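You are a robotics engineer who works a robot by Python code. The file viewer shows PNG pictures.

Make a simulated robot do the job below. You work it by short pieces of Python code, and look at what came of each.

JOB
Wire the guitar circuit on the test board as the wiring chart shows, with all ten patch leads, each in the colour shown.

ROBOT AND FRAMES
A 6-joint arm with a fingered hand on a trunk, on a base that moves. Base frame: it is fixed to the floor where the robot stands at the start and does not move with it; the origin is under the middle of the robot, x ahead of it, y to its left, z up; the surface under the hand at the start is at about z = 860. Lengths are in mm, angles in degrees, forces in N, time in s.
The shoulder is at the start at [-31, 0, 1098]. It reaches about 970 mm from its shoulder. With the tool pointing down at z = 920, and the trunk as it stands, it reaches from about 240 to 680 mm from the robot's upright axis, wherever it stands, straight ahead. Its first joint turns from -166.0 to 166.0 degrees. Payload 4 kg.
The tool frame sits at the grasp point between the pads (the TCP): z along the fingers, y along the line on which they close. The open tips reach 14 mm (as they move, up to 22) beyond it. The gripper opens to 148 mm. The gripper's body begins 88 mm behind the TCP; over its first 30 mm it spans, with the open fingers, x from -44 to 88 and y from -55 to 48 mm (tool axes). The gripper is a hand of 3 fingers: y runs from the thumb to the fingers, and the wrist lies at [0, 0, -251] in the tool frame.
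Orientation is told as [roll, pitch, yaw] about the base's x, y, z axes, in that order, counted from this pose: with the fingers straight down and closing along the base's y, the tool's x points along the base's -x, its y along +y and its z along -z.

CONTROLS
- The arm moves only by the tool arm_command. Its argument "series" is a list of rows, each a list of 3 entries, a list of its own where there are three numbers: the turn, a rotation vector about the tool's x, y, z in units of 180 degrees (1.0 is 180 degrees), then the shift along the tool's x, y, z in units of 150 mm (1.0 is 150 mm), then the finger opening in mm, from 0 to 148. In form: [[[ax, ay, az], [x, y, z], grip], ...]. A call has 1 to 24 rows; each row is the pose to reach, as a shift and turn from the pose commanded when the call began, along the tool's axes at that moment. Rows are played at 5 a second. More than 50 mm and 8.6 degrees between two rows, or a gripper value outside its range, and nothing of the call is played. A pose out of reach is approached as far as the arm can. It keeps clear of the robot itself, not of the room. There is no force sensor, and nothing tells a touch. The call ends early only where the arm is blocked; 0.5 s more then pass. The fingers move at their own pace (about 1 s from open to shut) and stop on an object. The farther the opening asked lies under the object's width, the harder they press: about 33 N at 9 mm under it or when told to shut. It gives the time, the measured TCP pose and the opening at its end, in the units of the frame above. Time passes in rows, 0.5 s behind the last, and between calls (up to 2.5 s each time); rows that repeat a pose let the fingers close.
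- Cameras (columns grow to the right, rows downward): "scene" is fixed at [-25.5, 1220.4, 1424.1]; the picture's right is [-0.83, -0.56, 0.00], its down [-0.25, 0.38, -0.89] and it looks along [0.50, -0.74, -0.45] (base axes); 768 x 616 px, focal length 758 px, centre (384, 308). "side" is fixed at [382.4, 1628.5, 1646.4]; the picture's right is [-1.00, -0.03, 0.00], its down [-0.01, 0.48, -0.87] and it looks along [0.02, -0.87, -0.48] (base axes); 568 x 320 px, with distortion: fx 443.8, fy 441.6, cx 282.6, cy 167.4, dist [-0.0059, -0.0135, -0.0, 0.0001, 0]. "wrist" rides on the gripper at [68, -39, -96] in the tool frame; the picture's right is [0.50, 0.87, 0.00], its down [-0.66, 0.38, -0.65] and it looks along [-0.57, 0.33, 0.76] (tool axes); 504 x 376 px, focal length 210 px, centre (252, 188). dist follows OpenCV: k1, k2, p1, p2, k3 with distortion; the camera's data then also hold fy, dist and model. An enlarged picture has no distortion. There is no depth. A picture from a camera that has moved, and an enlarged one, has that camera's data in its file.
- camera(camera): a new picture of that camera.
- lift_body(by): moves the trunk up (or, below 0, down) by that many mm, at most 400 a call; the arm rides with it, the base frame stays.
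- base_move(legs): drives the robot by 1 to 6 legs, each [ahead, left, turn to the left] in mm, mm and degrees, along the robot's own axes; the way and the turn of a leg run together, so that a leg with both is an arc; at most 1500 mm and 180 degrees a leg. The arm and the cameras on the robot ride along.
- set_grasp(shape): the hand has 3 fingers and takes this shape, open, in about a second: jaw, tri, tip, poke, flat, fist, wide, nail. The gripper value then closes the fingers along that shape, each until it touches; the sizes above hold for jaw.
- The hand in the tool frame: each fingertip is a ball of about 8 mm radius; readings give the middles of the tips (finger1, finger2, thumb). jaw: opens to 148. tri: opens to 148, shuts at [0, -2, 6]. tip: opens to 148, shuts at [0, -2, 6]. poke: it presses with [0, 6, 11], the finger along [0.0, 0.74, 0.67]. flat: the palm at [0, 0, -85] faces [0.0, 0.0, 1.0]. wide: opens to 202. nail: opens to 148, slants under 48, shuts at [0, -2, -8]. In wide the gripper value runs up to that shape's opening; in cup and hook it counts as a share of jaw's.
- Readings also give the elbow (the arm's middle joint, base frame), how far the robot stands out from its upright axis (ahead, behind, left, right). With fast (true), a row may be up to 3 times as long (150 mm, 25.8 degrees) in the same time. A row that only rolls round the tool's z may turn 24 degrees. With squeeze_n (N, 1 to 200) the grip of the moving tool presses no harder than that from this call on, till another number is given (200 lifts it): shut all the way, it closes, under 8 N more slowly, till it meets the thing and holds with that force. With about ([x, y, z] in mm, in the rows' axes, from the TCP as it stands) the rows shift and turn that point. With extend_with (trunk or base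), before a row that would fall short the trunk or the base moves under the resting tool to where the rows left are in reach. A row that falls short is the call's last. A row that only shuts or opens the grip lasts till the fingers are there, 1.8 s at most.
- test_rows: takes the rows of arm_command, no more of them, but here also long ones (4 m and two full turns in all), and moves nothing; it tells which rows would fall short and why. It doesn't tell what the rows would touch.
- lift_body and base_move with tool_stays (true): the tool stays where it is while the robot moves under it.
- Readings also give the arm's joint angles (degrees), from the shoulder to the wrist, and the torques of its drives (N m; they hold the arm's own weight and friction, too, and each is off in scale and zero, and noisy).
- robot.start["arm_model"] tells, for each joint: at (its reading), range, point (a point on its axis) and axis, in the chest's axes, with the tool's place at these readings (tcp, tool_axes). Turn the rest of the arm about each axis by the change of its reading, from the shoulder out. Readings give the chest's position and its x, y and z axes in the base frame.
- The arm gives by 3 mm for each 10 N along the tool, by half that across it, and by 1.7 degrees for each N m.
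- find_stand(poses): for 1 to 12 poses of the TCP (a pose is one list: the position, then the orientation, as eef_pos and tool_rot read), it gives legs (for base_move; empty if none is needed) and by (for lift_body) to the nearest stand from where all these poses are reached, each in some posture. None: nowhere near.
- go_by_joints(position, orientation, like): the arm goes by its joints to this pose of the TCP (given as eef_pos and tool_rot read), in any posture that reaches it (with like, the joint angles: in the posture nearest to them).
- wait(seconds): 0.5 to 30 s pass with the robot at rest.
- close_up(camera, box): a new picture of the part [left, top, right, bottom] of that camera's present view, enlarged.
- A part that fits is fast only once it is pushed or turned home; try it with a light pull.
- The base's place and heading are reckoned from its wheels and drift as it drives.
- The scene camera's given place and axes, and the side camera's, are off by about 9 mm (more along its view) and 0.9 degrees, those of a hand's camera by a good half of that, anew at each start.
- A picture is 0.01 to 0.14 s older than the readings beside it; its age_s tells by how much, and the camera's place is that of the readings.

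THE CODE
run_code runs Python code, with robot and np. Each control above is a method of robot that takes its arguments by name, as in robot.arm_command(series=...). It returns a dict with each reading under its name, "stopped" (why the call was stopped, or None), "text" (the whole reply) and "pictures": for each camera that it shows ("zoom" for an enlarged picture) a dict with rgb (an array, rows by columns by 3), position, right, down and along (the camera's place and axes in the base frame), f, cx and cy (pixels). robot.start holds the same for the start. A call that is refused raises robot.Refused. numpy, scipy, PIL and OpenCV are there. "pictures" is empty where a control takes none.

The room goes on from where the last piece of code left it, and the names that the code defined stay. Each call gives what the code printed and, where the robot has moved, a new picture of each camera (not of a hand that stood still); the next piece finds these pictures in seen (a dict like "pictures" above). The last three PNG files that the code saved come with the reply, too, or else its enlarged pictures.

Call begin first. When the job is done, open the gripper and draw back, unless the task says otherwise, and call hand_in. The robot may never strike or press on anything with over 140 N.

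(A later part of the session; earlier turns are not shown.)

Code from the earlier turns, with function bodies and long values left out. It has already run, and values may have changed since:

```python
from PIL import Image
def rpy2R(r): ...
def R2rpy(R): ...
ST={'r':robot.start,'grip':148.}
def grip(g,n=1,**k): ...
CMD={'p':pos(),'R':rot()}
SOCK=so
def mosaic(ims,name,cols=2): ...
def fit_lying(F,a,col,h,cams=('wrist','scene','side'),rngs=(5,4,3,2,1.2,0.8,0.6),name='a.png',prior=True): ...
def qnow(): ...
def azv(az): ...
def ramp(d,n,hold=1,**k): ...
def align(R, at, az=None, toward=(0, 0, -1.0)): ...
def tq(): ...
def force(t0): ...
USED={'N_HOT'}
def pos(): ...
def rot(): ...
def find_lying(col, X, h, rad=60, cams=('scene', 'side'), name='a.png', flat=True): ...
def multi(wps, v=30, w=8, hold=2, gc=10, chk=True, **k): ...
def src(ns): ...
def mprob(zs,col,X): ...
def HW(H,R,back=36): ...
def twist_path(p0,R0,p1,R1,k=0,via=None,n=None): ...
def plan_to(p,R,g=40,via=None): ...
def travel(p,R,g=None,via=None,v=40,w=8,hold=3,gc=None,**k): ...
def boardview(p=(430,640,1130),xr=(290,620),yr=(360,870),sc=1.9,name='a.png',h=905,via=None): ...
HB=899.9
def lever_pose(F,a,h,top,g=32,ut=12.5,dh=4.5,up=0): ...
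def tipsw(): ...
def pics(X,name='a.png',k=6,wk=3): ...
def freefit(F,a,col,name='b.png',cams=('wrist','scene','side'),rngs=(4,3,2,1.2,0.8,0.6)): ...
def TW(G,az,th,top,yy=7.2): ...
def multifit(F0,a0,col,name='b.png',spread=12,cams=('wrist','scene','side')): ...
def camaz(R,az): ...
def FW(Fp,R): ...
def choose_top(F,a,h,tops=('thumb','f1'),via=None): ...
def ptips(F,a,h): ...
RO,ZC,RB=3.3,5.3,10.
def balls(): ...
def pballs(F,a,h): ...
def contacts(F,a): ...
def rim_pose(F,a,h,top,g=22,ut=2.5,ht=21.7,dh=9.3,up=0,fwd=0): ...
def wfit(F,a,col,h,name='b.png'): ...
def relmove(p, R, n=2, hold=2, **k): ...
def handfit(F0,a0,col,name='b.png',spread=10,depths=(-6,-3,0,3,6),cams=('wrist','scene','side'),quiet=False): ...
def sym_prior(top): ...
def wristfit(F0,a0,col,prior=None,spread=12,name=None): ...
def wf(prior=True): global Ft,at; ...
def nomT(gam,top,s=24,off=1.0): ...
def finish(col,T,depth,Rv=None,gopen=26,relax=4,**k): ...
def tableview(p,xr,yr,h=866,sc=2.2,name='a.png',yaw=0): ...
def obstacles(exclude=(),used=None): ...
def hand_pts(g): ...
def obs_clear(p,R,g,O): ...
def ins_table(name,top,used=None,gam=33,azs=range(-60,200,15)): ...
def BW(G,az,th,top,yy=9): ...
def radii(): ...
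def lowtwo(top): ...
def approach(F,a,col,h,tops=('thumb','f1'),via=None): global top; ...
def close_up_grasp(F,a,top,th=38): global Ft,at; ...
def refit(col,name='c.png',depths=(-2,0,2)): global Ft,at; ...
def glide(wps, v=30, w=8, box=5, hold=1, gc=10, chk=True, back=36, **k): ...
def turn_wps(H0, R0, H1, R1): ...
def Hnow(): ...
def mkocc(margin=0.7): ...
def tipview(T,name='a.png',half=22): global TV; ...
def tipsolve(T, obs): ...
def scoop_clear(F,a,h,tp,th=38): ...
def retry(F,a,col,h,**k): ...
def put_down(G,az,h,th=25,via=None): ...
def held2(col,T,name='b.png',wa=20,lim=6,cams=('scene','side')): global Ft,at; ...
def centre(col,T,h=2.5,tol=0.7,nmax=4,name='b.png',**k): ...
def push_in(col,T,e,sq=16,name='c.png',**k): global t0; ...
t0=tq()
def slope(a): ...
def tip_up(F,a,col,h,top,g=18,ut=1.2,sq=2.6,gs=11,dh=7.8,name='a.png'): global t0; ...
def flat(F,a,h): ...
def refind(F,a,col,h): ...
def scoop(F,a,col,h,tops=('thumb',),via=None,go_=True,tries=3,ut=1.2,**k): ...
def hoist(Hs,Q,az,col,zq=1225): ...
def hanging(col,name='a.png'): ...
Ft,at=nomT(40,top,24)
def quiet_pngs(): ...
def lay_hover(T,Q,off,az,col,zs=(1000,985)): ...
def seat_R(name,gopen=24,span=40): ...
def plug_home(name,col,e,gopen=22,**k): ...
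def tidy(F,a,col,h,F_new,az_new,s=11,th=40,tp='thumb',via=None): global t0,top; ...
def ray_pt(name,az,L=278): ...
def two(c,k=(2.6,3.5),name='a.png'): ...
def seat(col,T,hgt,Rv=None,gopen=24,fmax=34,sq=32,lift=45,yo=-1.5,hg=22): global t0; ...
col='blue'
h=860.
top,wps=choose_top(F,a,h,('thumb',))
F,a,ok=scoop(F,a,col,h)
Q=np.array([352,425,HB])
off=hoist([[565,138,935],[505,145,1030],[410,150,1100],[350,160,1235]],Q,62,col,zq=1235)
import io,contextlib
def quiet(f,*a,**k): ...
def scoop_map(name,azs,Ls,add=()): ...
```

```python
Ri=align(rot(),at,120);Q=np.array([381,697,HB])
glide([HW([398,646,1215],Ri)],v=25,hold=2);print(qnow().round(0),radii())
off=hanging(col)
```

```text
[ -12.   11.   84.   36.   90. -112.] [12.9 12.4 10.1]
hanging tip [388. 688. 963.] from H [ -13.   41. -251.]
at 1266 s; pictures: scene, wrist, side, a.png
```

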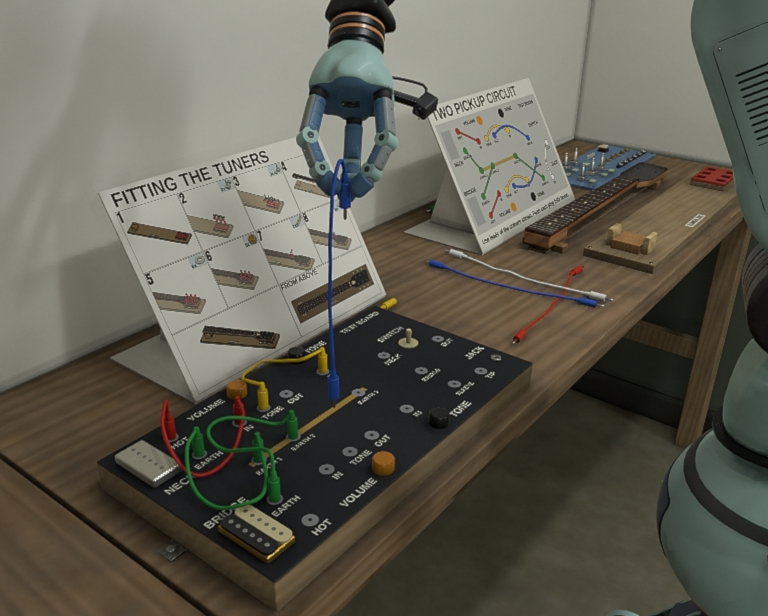

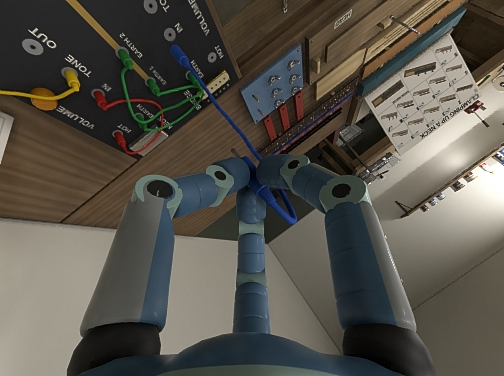

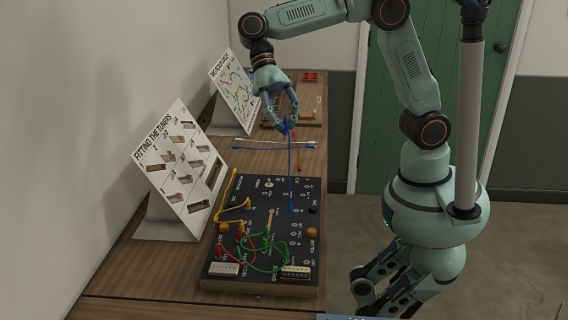

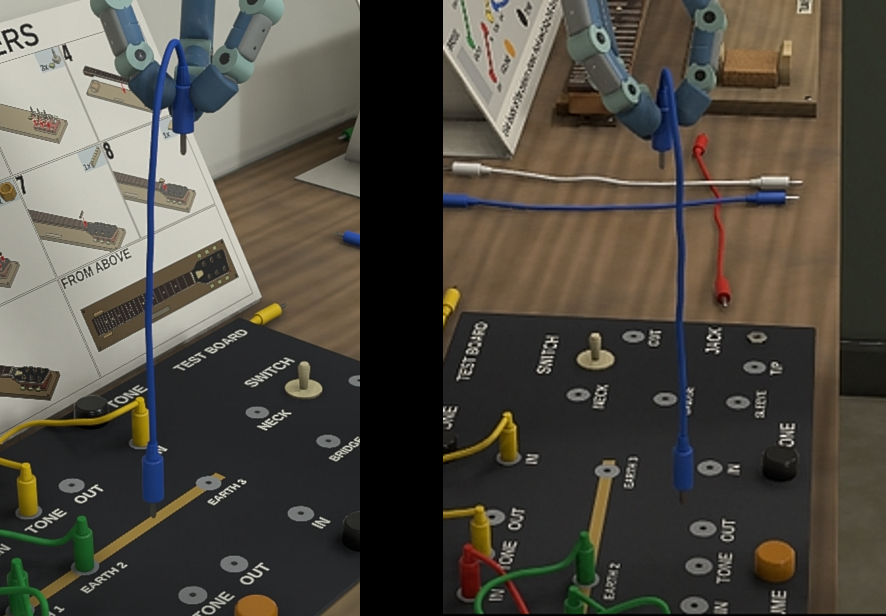

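```python
T=SOCK['SW_NECK'];Q=np.array([390,695,HB])
F,a,e,ok=lay_hover(T,Q,off,120,col);print(ok,e)
```

```text
tip-hole [ 4.  -1.  12.8] a [ 0.02  0.   -1.  ] [29 26] 0.07 sd [0.16 0.31 0.07] shift [-0.7  1.2  0.4] 
tip-hole [-1.6  0.8  3.6] a [-0.03  0.01 -1.  ] [30 26] 0.19 sd [0.21 0.28 0.09] shift [ 0.  -0.1  0.7] 
tip-hole [-0.9 -0.4  2.2] a [-0.03  0.01 -1.  ] [28 25] 0.09 sd [0.12 0.2  0.1 ] shift [-0.3 -1.5 -0.7] 
tip-hole [-0.1  0.3  2.1] a [-0.03  0.01 -1.  ] [29 26] 0.1 sd [0.12 0.18 0.09] shift [ 0.3  0.3 -0.9] 
True [-0.08  0.3   2.06]
at 1272 s; pictures: scene, wrist, side, b.png, a.png
```

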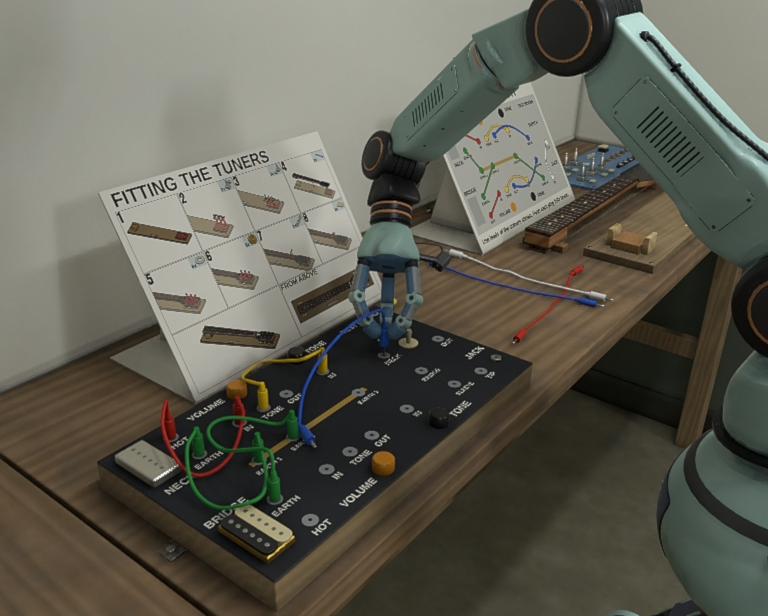

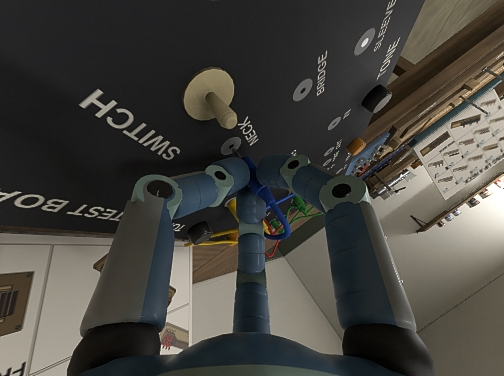

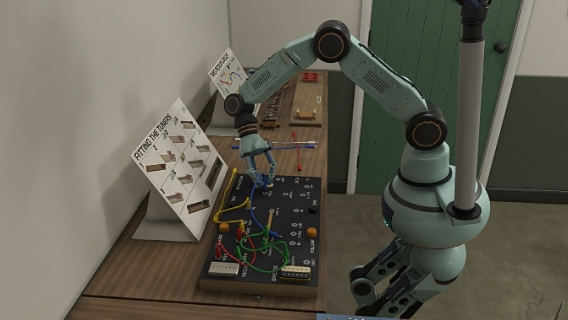

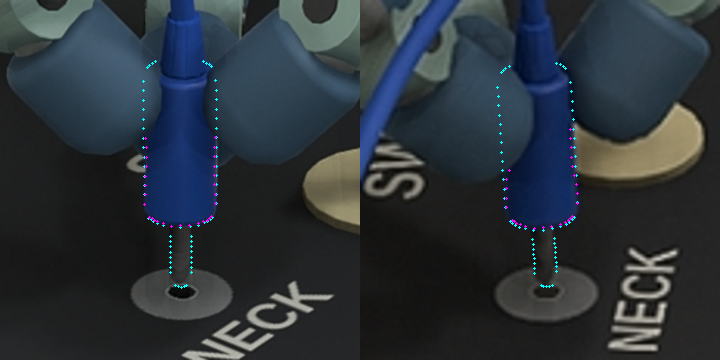

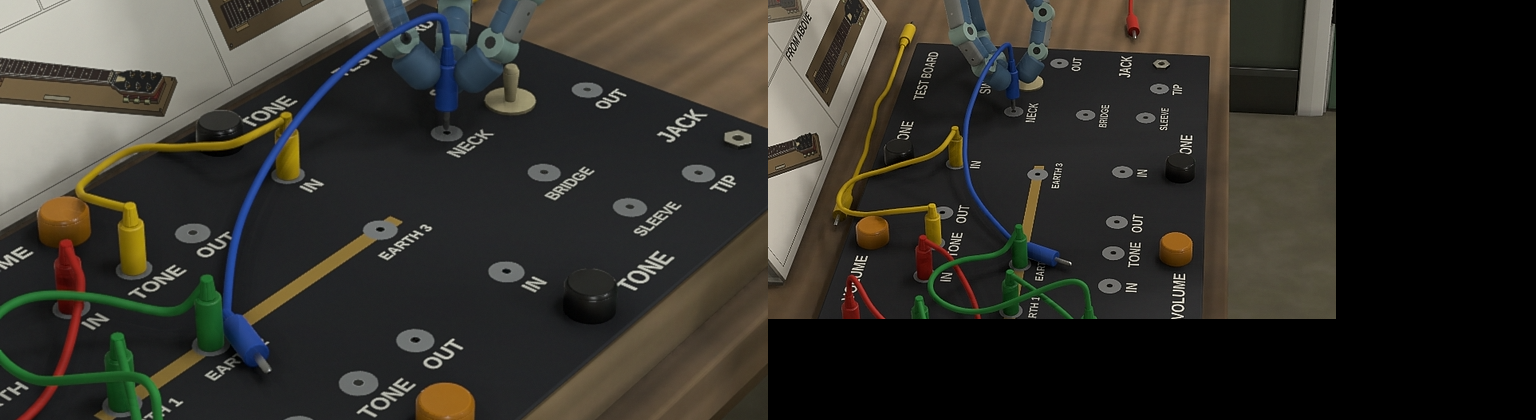

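```python
ok=plug_home('SW_NECK',col,e);print(ok)
```

```text
tip-hole [-0.3  0.  -2.6] a [-0.04  0.01 -1.  ] [29 26] 0.14 sd [0.17 0.24 0.09] shift [-0.1  0.2  1. ] 
    [ 0.04 -0.4   1.36]
tip-hole [ 0.1 -0.3 -5.2] a [-0.05  0.02 -1.  ] [25 24] 0.13 sd [0.25 0.27 0.09] shift [ 0.4 -0.9  2. ] 
    [-0.19 -0.93  5.39]
tip-hole [ 0.5 -0.1 -7.1] a [-0.02  0.02 -1.  ] [26 25] 0.1 sd [0.21 0.25 0.08] shift [-2.   1.6  1.4] 
    [-0.13 -1.05 10.56]
seat yaw 0 clear 15.1 switch
  standing: front height 6.44 a [ 0.03 -0.02 -1.  ] [[10, 15, 0, 0], [10, 13, 0, 0]] 0.1
   grip force [ 0.3 -0.2 -1.2] [12.2 11.9  9.2]
  standing: front height 2.47 a [ 0.06 -0.01 -1.  ] [[10, 14, 0, 0], [9, 13, 0, 0]] 0.1
   force [ 0.9  0.4 18. ] slip -0.1
  standing: front height 0.04 a [ 0.04 -0.03 -1.  ] [[10, 13, 0, 0], [8, 13, 0, 0]] 0.11
   force [ 1.9 -0.3 16. ] slip -0.1
  standing: front height 0.11 a [ 0.04 -0.05 -1.  ] [[10, 13, 0, 0], [8, 13, 0, 0]] 0.13
   force [ 2.5 -0.5 18.9] slip 0.1
   pull 6.7   pull 0.9   pull -3.5
  standing: front height 0.18 a [ 0.05 -0.03 -1.  ] [[10, 16, 0, 0], [9, 13, 0, 0]] 0.14
  standing: front height 0.24 a [ 0.04 -0.03 -1.  ] [[28, 21, 0, 0], [26, 18, 0, 0]] 0.12
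SW_NECK HOME
True
at 1288 s; pictures: scene, wrist, side, a.png, c.png, b.png
```

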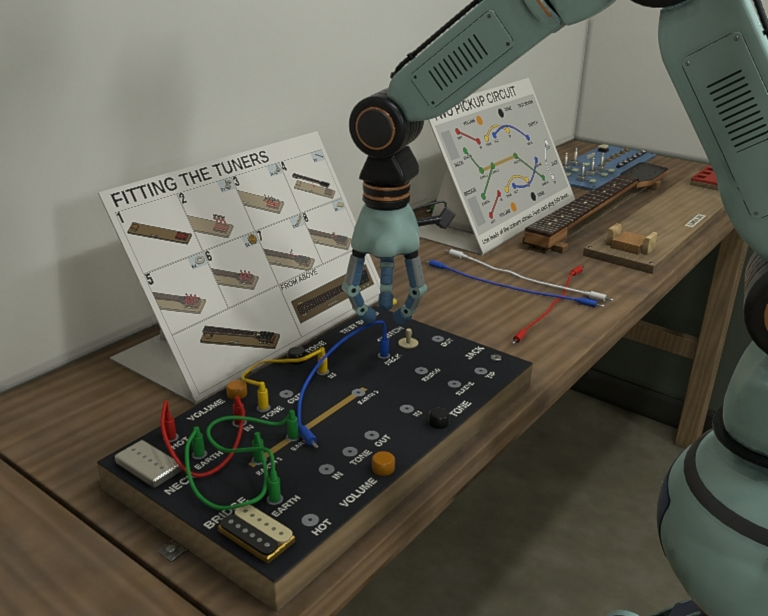

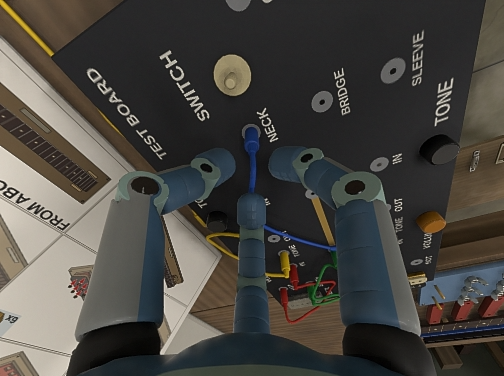

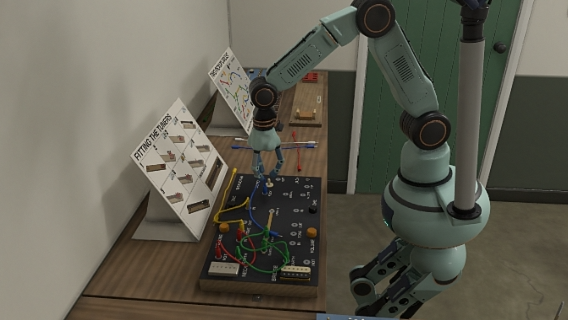

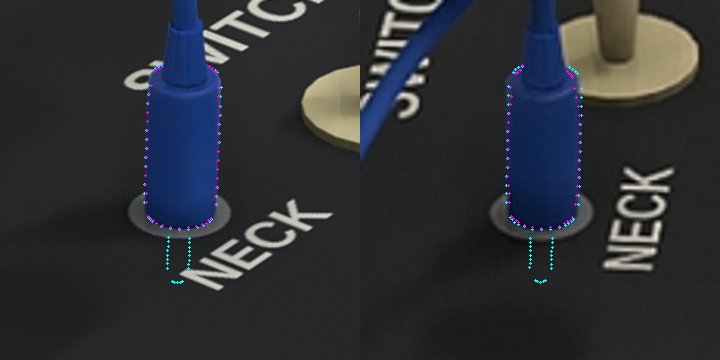

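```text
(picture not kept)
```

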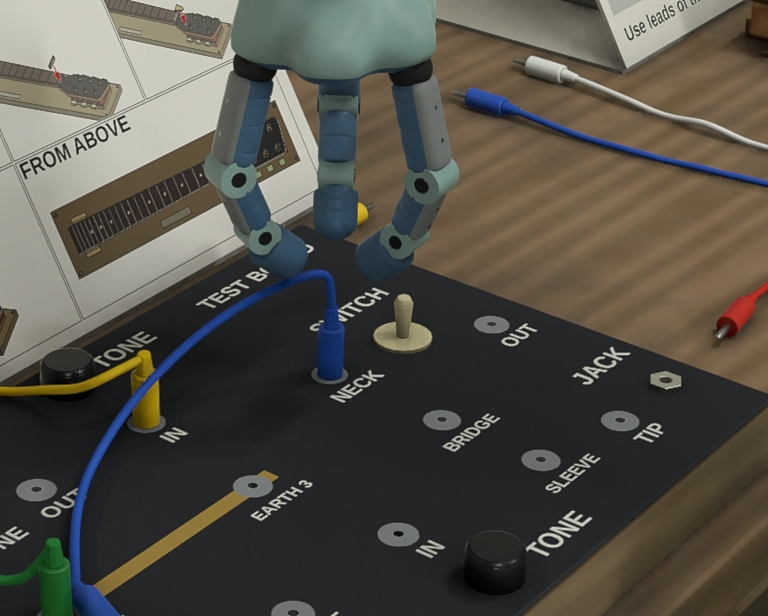

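```python
ramp([0,0,70],2,hold=0,g=40)
im=boardview((430,620,1110),(290,620),(420,820),2.2,'a.png');h=HB
F,a=find_lying(col,[425,680],h+6,rad=40,name='b.png');print(F,a)
print(scoop_clear(F,a,h,'thumb'),scoop_clear(F,a,h,'f1'),scoop_clear(F,a,h,'f2'))
```

```text
fit F [419.51 689.82 905.8 ] a [-0.9   0.44 -0.  ] [[28, 16, 0, 0], [27, 12, 0, 0]] 0.21
az 154
[419.51 689.82 905.8 ] [-0.9   0.44 -0.  ]
clear {'E2': -10, 'NV_IN': 13}
clear {'E2': -10, 'NV_IN': 13}
clear {'E2': -10, 'NV_IN': 13}
-10 -10 -10
at 1292 s; pictures: scene, wrist, side, a.png, b.png
```

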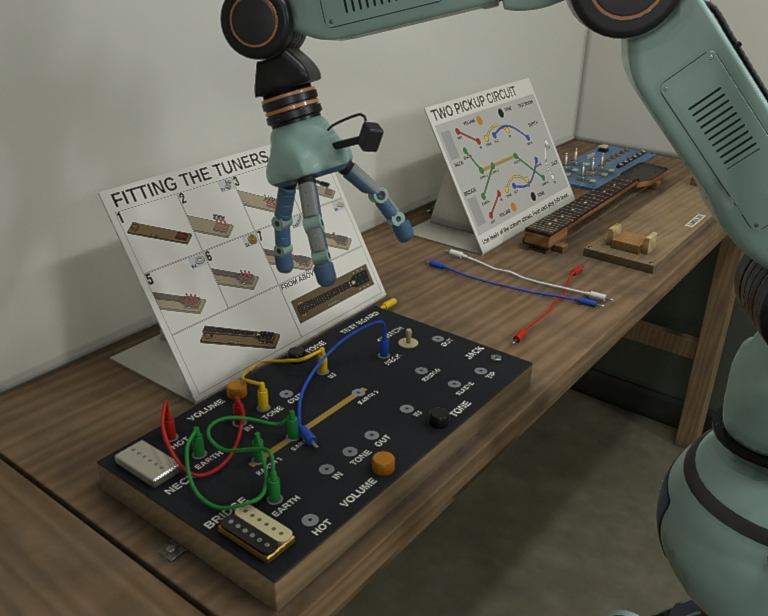

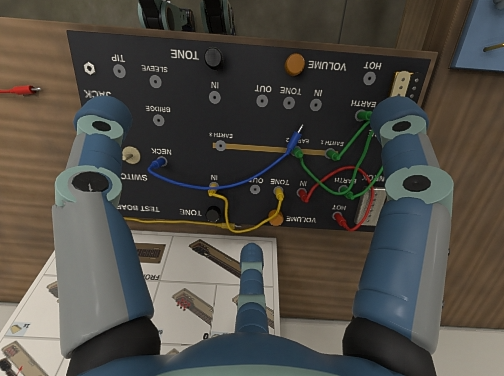

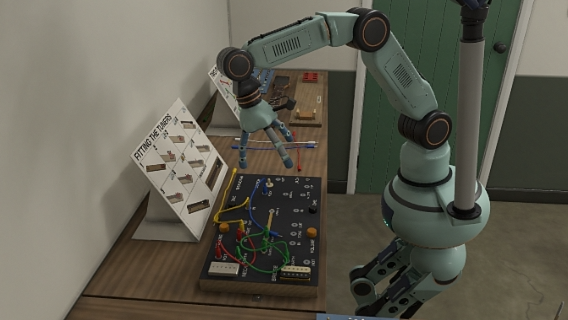

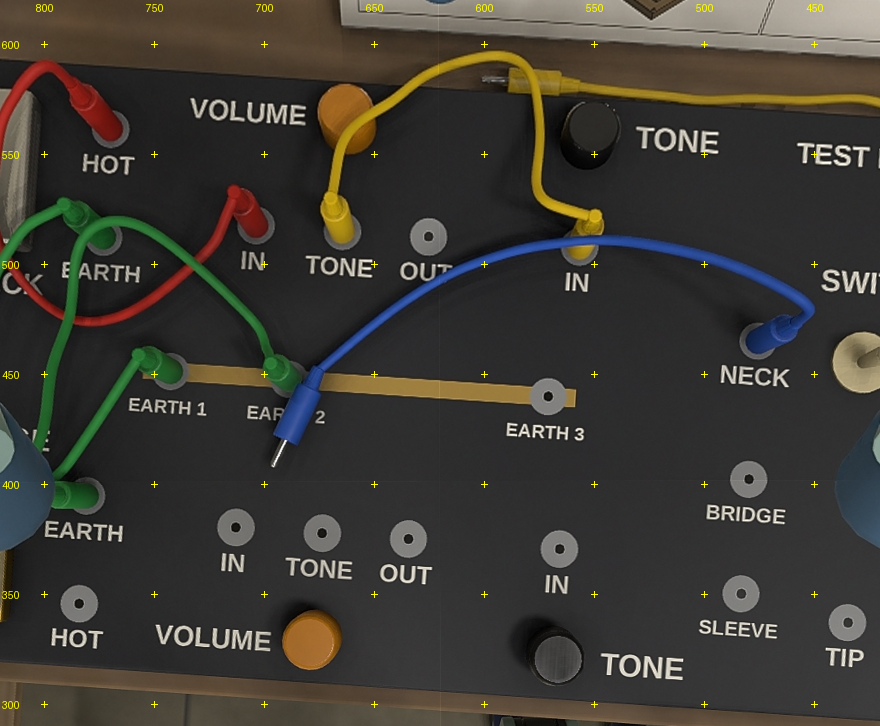

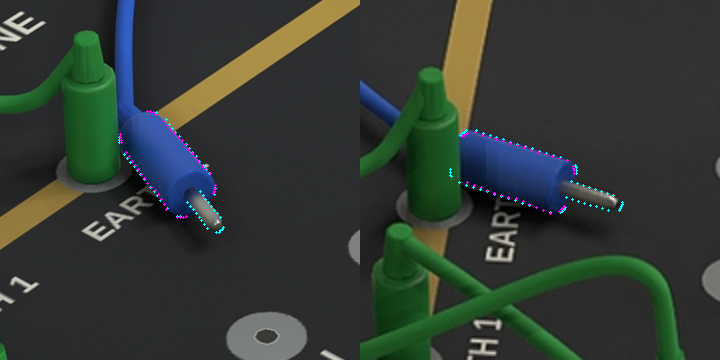

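```python
print(ST.get('shape'),ZC,RO);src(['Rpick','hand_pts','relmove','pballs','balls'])
O=obstacles();az=154
for th in (8,15,22):
  for s in (2,5,8):
    row=[]
    for dz in (0,-10,-20,10):
        G=F-a*s;G[2]=h+10
        c=obs_clear(*BW(G,az+dz,th,'thumb',yy=10.5),18,O);row.append(round(c['E2'],1))
        G[2]=h+18.5;c2=obs_clear(*BW(G,az+dz,th,'thumb',yy=5.8),0,O);row.append(round(c2['E2'],1))
    print(th,s,row)
for Fx in ([372,712],[380,705],[375,695],[380,680],[385,660]):
    print(Fx,[(z,quiet(scoop_clear,np.r_[Fx,h+6],azv(z),h,'thumb')) for z in (105,115,125,135,145,155,170)])
```

```text
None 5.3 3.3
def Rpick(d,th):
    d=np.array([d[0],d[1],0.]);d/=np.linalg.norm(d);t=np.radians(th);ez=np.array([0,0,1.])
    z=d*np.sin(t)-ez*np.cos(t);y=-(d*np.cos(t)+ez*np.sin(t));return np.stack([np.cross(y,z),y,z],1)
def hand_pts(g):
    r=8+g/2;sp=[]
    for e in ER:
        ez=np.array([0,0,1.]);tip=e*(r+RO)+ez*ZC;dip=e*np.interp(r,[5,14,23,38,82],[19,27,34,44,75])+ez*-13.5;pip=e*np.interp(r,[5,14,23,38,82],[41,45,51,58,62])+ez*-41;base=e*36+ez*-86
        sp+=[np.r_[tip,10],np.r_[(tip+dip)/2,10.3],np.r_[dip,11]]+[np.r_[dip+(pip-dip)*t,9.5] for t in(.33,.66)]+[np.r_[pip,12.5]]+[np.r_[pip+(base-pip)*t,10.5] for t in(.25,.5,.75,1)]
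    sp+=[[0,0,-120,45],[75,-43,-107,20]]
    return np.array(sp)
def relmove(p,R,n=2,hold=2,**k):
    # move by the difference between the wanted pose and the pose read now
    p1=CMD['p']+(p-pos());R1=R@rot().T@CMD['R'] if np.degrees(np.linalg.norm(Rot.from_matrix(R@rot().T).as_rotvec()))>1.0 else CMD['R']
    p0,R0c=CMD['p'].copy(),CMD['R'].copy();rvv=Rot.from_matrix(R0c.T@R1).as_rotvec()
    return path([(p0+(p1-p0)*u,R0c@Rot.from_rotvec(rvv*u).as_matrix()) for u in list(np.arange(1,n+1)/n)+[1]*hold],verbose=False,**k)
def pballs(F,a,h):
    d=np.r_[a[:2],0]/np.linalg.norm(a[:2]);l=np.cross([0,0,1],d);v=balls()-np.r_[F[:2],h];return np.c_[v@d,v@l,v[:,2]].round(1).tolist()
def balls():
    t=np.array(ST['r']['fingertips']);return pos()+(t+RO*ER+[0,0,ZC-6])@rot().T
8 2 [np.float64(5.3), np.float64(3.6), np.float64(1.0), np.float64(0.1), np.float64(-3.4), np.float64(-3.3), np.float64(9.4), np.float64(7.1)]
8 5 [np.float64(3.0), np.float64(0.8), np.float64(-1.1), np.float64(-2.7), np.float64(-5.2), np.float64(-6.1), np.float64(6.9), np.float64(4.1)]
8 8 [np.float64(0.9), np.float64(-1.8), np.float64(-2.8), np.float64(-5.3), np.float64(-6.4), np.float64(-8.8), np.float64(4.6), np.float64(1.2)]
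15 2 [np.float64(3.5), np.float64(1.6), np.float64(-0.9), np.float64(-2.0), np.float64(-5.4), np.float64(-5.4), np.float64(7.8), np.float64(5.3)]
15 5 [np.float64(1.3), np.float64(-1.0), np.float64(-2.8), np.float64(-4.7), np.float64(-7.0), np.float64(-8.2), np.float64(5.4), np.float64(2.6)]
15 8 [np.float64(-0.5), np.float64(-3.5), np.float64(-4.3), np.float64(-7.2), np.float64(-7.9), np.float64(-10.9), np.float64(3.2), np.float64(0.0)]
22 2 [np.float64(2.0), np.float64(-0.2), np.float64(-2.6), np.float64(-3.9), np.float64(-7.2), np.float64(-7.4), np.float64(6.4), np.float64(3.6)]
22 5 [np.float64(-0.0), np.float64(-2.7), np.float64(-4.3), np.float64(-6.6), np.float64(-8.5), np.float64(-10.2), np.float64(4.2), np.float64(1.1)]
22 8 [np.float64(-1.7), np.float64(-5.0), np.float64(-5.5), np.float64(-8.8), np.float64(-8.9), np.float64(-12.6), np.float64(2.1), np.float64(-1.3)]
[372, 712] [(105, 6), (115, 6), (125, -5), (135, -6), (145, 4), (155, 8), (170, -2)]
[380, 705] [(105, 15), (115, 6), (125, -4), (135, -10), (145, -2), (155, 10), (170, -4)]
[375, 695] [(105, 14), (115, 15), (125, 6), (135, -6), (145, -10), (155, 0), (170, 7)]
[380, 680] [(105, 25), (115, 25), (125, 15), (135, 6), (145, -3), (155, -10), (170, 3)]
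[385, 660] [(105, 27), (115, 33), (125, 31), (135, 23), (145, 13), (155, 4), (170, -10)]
at 1292 s; pictures: none, as the robot has not moved
```

```python
def slide(F,a,col,h,targets,s=6,th=18,dz=0,tp='thumb',via=None,go_=True,up=1.5,gpre=20):
    global top,t0
    top=tp;F,a=flat(F,a,h);az=np.degrees(np.arctan2(a[1],a[0]));G=F-a*s;G[2]=h+10
    if go_:
        p,R=BW(G+[0,0,45],az+dz,th,top,yy=10.5);travel(p,R,g=36,via=via if via is not None else [p+[0,0,50]],hold=2,squeeze_n=200)
    F1,a1,info=fit_lying(F,a,col,h+6,cams=['wrist'],name=None)
    if np.sum(info['n'])>=25 and np.linalg.norm(F1-F)<5: F,a=F1,a1
    az=np.degrees(np.arctan2(a[1],a[0]));G=F-a*s;G[2]=h+10
    relmove(*BW(G+[0,0,36],az+dz,th,top,yy=10.5),n=1,hold=1,g=gpre)
    relmove(*BW(G+[0,0,8],az+dz,th,top,yy=10.5),n=3,hold=1);t0=tq();print(pballs(F,a,h));relmove(*BW(G+[0,0,-2],az+dz,th,top,yy=10.5),n=2,hold=1);f=force(t0)[2]
    if f<3: ramp([0,0,-1.5],1,hold=1)
    print('down',force(t0).round(1),pballs(F,a,h));grip(5,2,squeeze_n=3);print(radii());i1=pics(F-a*8,None)
    wps=[(CMD['p']+[0,0,up+2],CMD['R'])];dp=CMD['p']-pos();dp[2]=0
    for Fn,azn in targets:
        p,R=BW(np.r_[Fn[:2],h+10+up]-azv(azn)*s,azn,th,top,yy=9);wps.append((p+dp,R))
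    multi(wps,v=12,w=6,hold=1,verbose=False);print(radii(),force(t0).round(1));Fn=np.r_[Fn[:2],h+6];i2=pics(Fn-azv(azn)*8,None);mosaic(i1+i2,'a.png',3)
    grip(24,1,squeeze_n=200);return refind(Fn,azv(azn),col,h)
F,a,ok=slide(F,a,col,h,[([400,693],152),([384,690],128),([378,694],112)],s=6,th=18,dz=9)
print(ok,scoop_clear(F,a,h,'thumb'));two(F+[40,-60,10],name='b.png')
```

```text
fit F [419.01 690.37 905.9 ] a [-0.91  0.42 -0.  ] [[8, 8, 0, 0]] 0.03
[[-1.2, -17.5, 18.4], [-7.5, 18.5, 18.9], [26.3, 3.9, 29.2]]
down [1.  0.4 4.1] [[-2.4, -15.6, 10.3], [-8.1, 20.0, 10.3], [23.9, 5.2, 20.2]]
[11.8 13.7  9.9]
[11.8 13.7  9.9] [-0.4 -2.9  7.6]
fit F [373.35 694.33 905.9 ] a [-0.74  0.67 -0.  ] [[28, 15, 0, 0]] 0.11
clear {'E2': -8}
True -8
at 1304 s; pictures: scene, wrist, side, a.png, b.png
```

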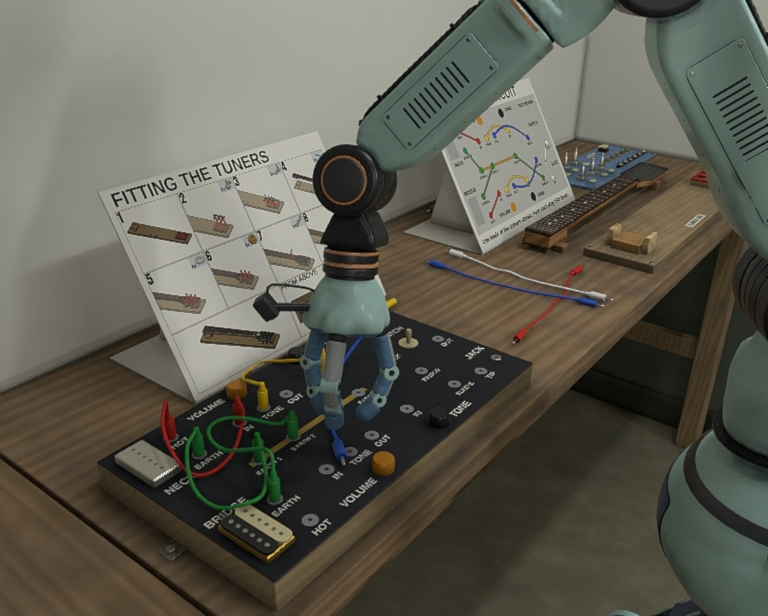

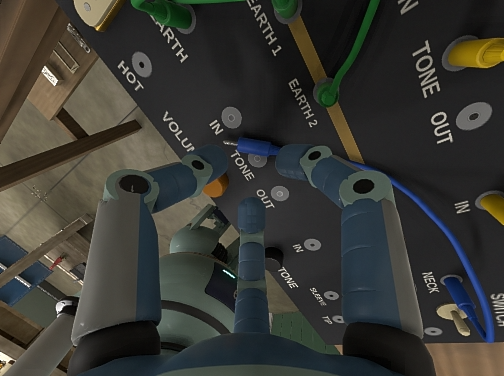

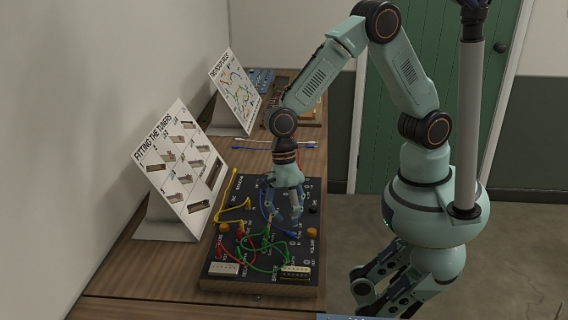

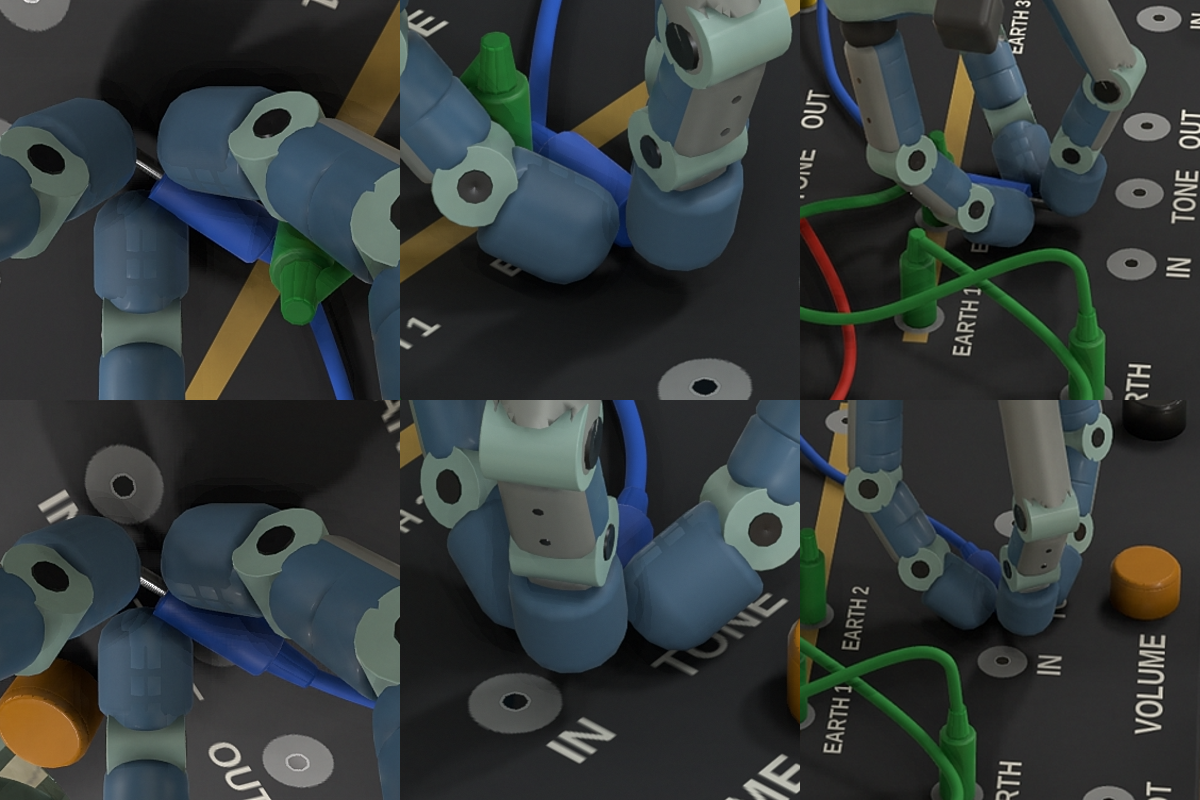

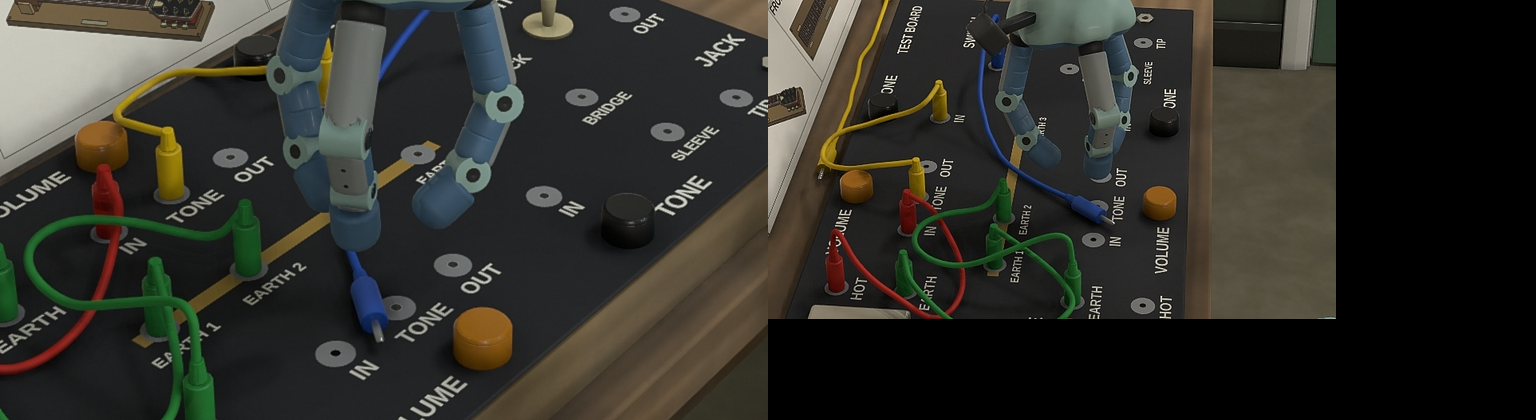

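```python
for ch in (110,115,120,125,130,135):
    print(ch,[(L,tuple(ray_pt('SW_NECK',ch,L).round().astype(int).tolist()),[quiet(scoop_clear,np.r_[ray_pt('SW_NECK',ch,L),h+6],azv(ch+d),h,'thumb') for d in ds]) for L,ds in ((190,(25,35,45)),(215,(20,30,40)),(240,(15,25,35)),(260,(5,12,20)))])
```

```text
110 [(190, (401, 652), [27, 19, 12]), (215, (393, 675), [11, 4, -4]), (240, (384, 699), [0, -8, -6]), (260, (377, 717), [-1, -9, -8])]
115 [(190, (386, 645), [31, 20, 11]), (215, (375, 668), [16, 8, -4]), (240, (365, 691), [9, -1, -3]), (260, (356, 709), [1, 5, 6])]
120 [(190, (371, 638), [30, 25, 15]), (215, (359, 659), [8, 8, 8]), (240, (346, 681), [-8, -9, -9]), (260, (336, 698), [-13, -11, -8])]
125 [(190, (357, 629), [30, 31, 25]), (215, (343, 649), [6, 6, 7]), (240, (328, 670), [-9, -9, -9]), (260, (317, 686), [-10, -9, -7])]
130 [(190, (344, 619), [20, 26, 30]), (215, (328, 638), [15, 17, 15]), (240, (312, 657), [1, -3, -8]), (260, (299, 672), [-11, -15, -17])]
135 [(190, (332, 608), [7, 12, 16]), (215, (314, 625), [2, 8, 14]), (240, (296, 643), [8, 3, -4]), (260, (282, 657), [3, -1, -6])]
at 1304 s; pictures: none, as the robot has not moved
```

```python
G=F-a*12;G[2]=h+10;print({k:round(v) for k,v in obs_clear(*BW(G,138,18,'thumb',yy=10.5),22,obstacles()).items() if v<20})
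F,a,ok=slide(F,a,col,h,[([372,665],142),([361,634],152)],s=12,th=18,via=[])
print(ok,scoop_clear(F,a,h,'thumb'));two(F+[40,-60,10],name='b.png')
```

```text
{'E2': 8, 'kBV': 18}
fit F [374.31 694.84 905.9 ] a [-0.76  0.65  0.  ] [[14, 8, 0, 0]] 0.07
[[-13.1, -17.8, 17.6], [-13.4, 18.8, 17.9], [17.1, 0.9, 27.0]]
down [ 1.6 -0.6  5.7] [[-12.2, -18.8, 9.3], [-12.5, 17.7, 9.6], [18.0, -0.2, 18.7]]
[12.1 14.  11.4]
[12.1 14.  11.4] [0.5 0.3 0.7]
fit F [361.  634.  905.9] a [-0.88  0.47  0.  ] [[0, 0, 0, 0]] 0.0
clear {}
False 28
at 1314 s; pictures: scene, wrist, side, a.png, b.png
```

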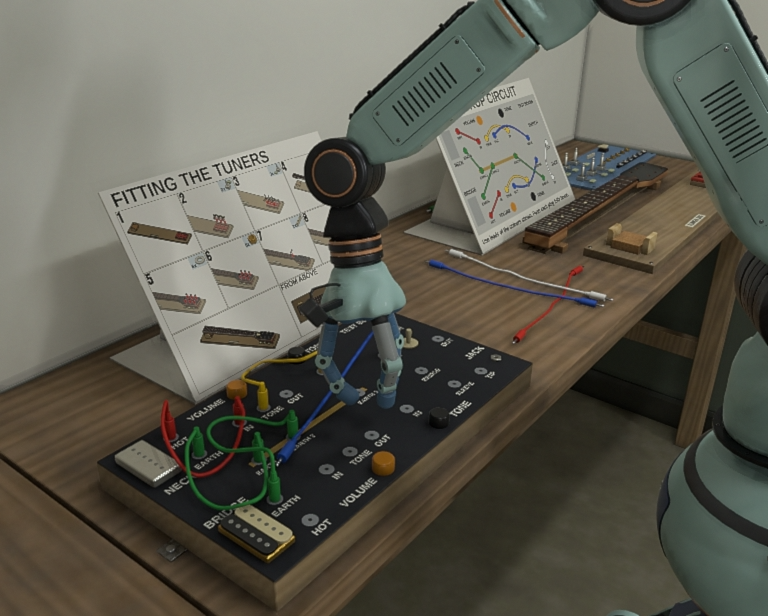

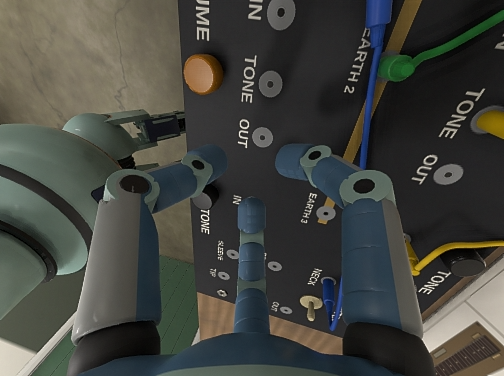

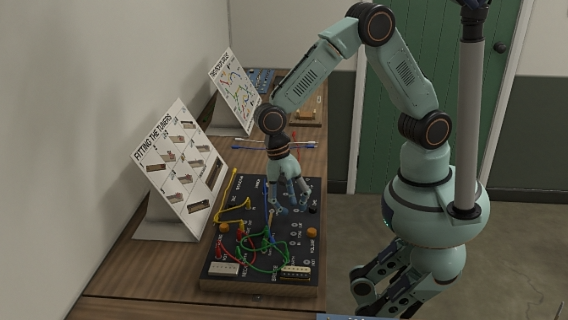

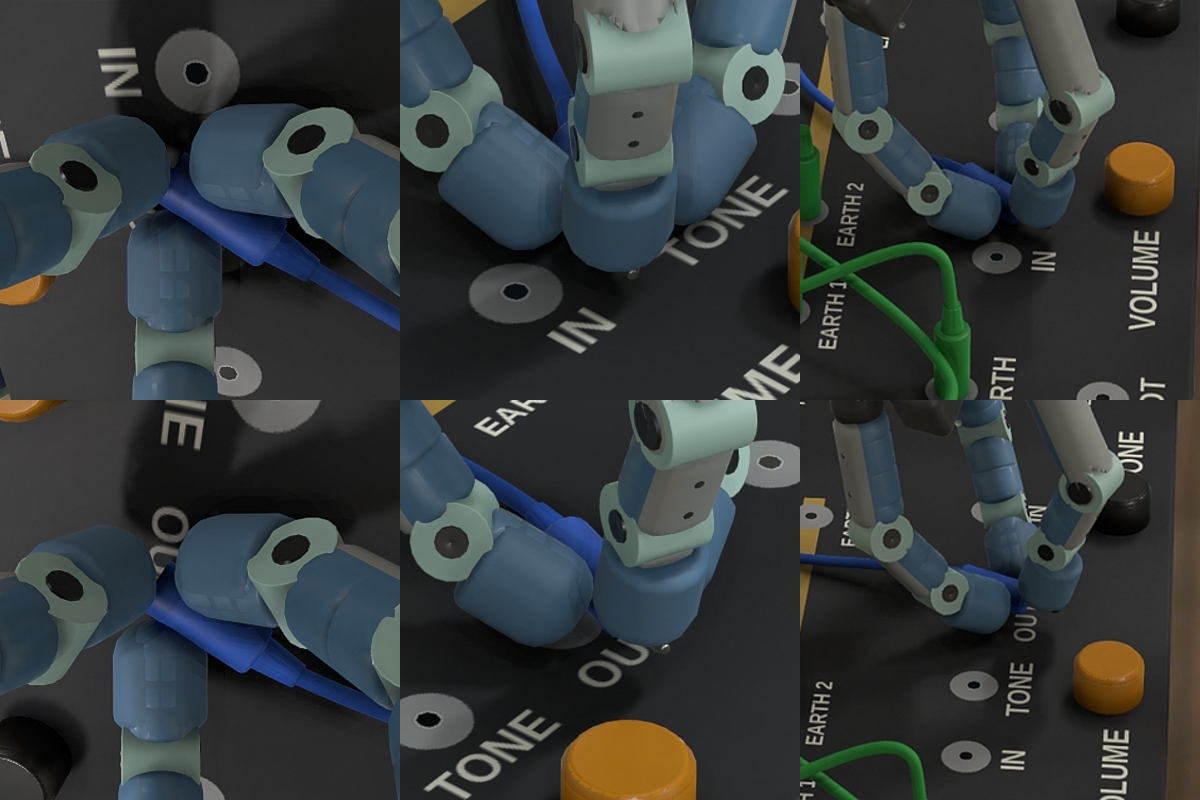

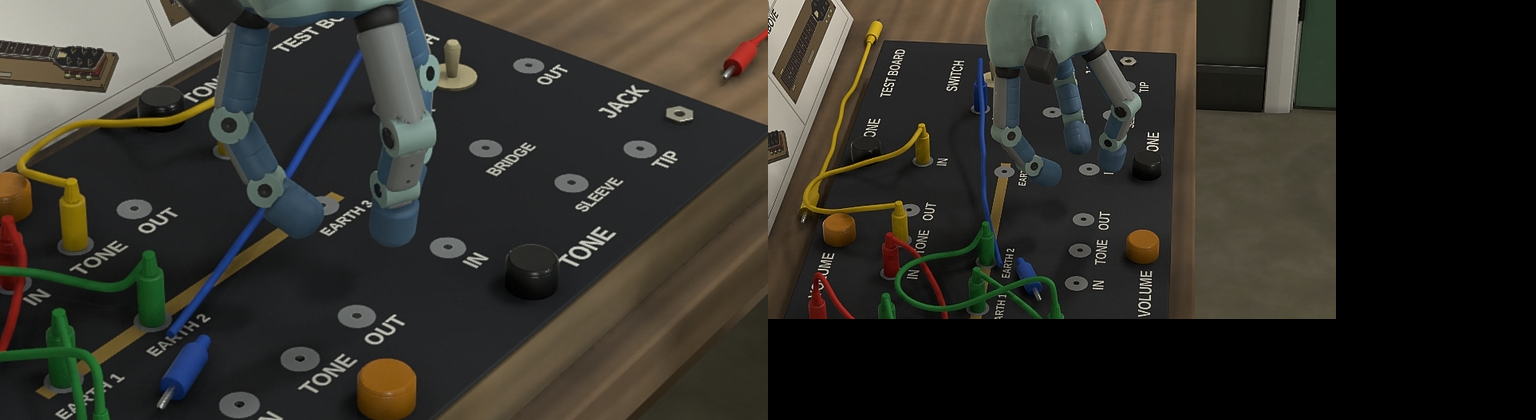

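```python
ramp([0,0,70],2,hold=0,g=40)
im=boardview((430,640,1110),(290,620),(420,850),2.2,'a.png');two([430,680,915],k=(4,5),name='b.png')
```

```text
at 1319 s; pictures: scene, wrist, side, a.png, b.png
```

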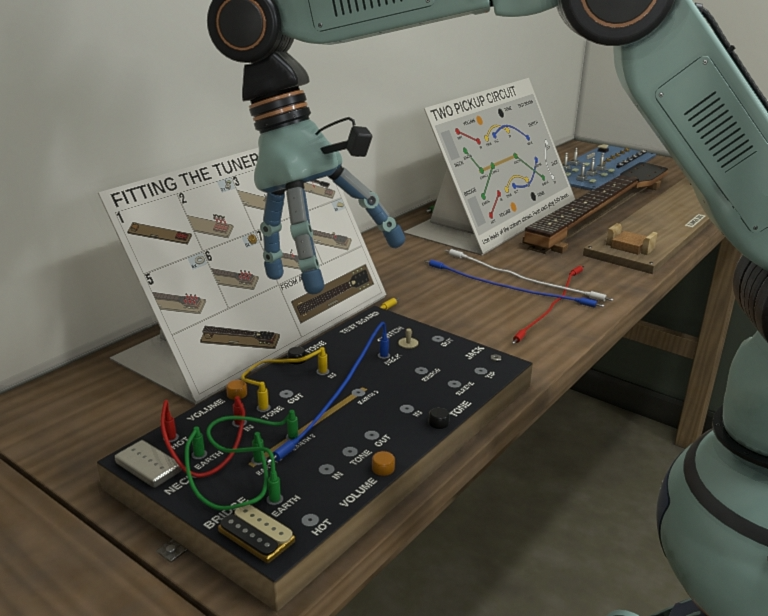

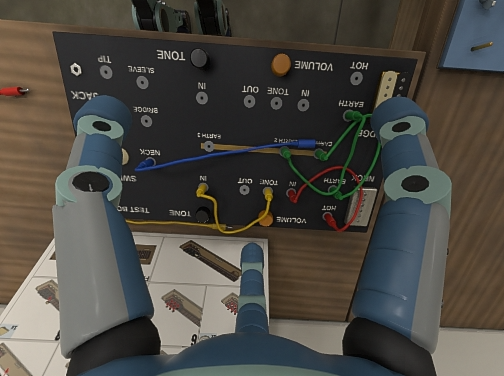

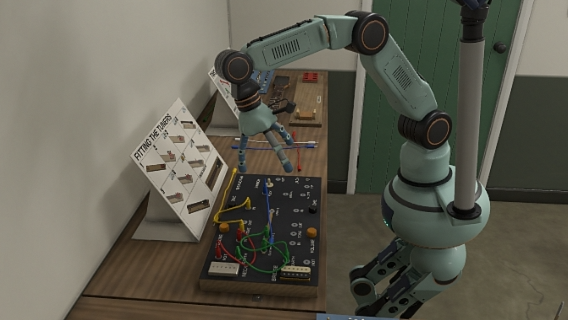

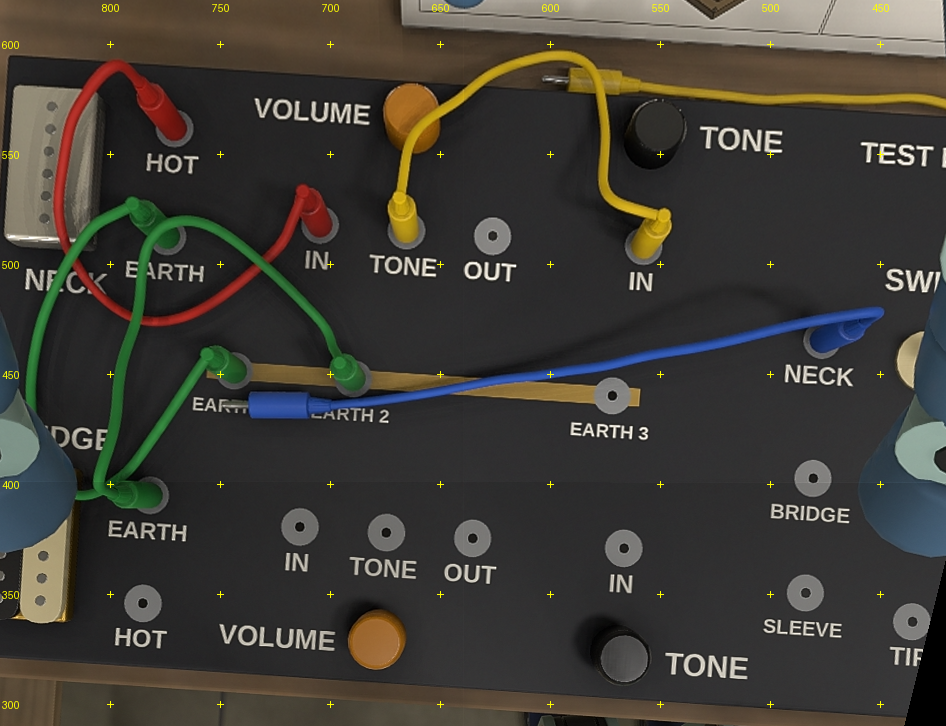

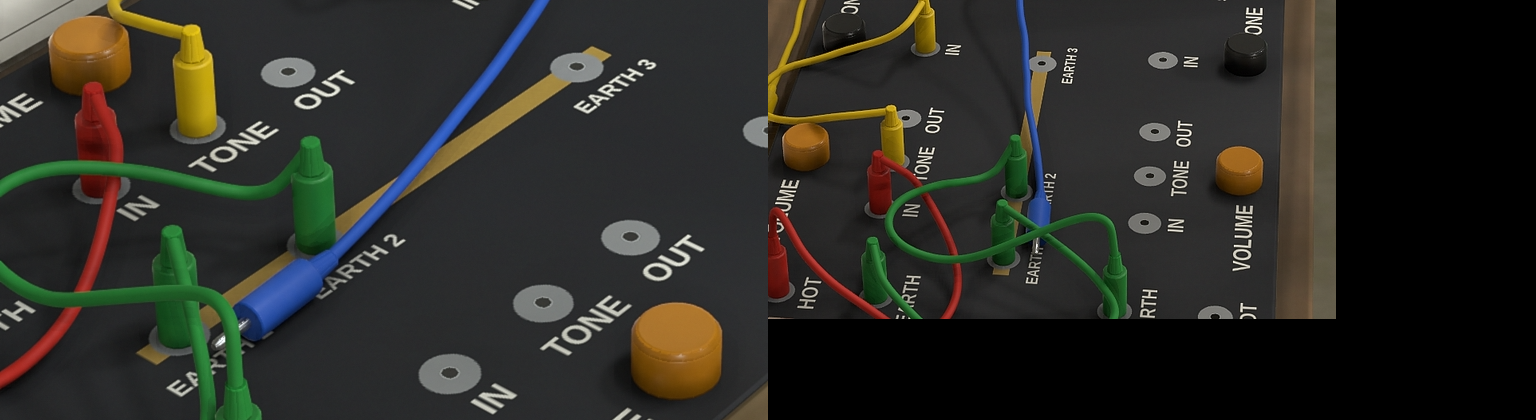

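```python
for ch in (107,109,111,113,115):
    print(ch,ray_pt('SW_NECK',ch,266).round(),[quiet(scoop_clear,np.r_[ray_pt('SW_NECK',ch,266),h+6],azv(ch+d),h,'thumb') for d in (-18,-12,-6,0,6,12)])
O=obstacles();best=[]
for yaw in range(-180,180,15):
    R=rpy2R([0,0,yaw]);m=min(min(obs_clear(np.array([x,645,HB+12+ZC]),R,0,O).values()) for x in range(476,400,-8));best.append((yaw,round(m)))
print(best,R2rpy(rot()),qnow())
```

```text
107 [388. 728.] [11, 7, 2, -6, -10, -10]
109 [379. 725.] [5, 8, 7, 0, -7, -10]
111 [371. 722.] [-1, 2, 5, 6, 0, -4]
113 [362. 718.] [-8, -5, -2, 1, 5, 4]
115 [354. 714.] [-11, -10, -9, -6, -2, 2]
[(-180, 3), (-165, 3), (-150, 5), (-135, 5), (-120, 3), (-105, 8), (-90, 6), (-75, 4), (-60, 3), (-45, 3), (-30, 5), (-15, 5), (0, 3), (15, 8), (30, 6), (45, 4), (60, 3), (75, 3), (90, 5), (105, 5), (120, 3), (135, 8), (150, 6), (165, 4)] [-10.7  17.3 -31.7] [-25.4  25.3  70.2   5.   94.7 -33.3]
at 1319 s; pictures: none, as the robot has not moved
```

```python
R=rpy2R([0,0,15]);p=np.array([478,640,HB+12+ZC])
travel(p+[0,0,70],R,g=0,squeeze_n=5,hold=2);ramp([0,0,-70],4,hold=1);print(balls().round(0))
ramp([-50,0,0],6,hold=2);print(pos());F,a=find_lying(col,[410,715],h+6,rad=45,name=None);two([420,680,915],k=(4,5),name='b.png')
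```

```text
[[447. 649. 913.]
 [502. 666. 913.]
 [497. 571. 913.]]
[431.12 640.22 917.62]
fit F [409.15 725.   906.81] a [-0.23  0.97 -0.02] [[28, 16, 0, 0], [18, 15, 0, 0]] 0.32
az 103
at 1327 s; pictures: scene, wrist, side, b.png
```

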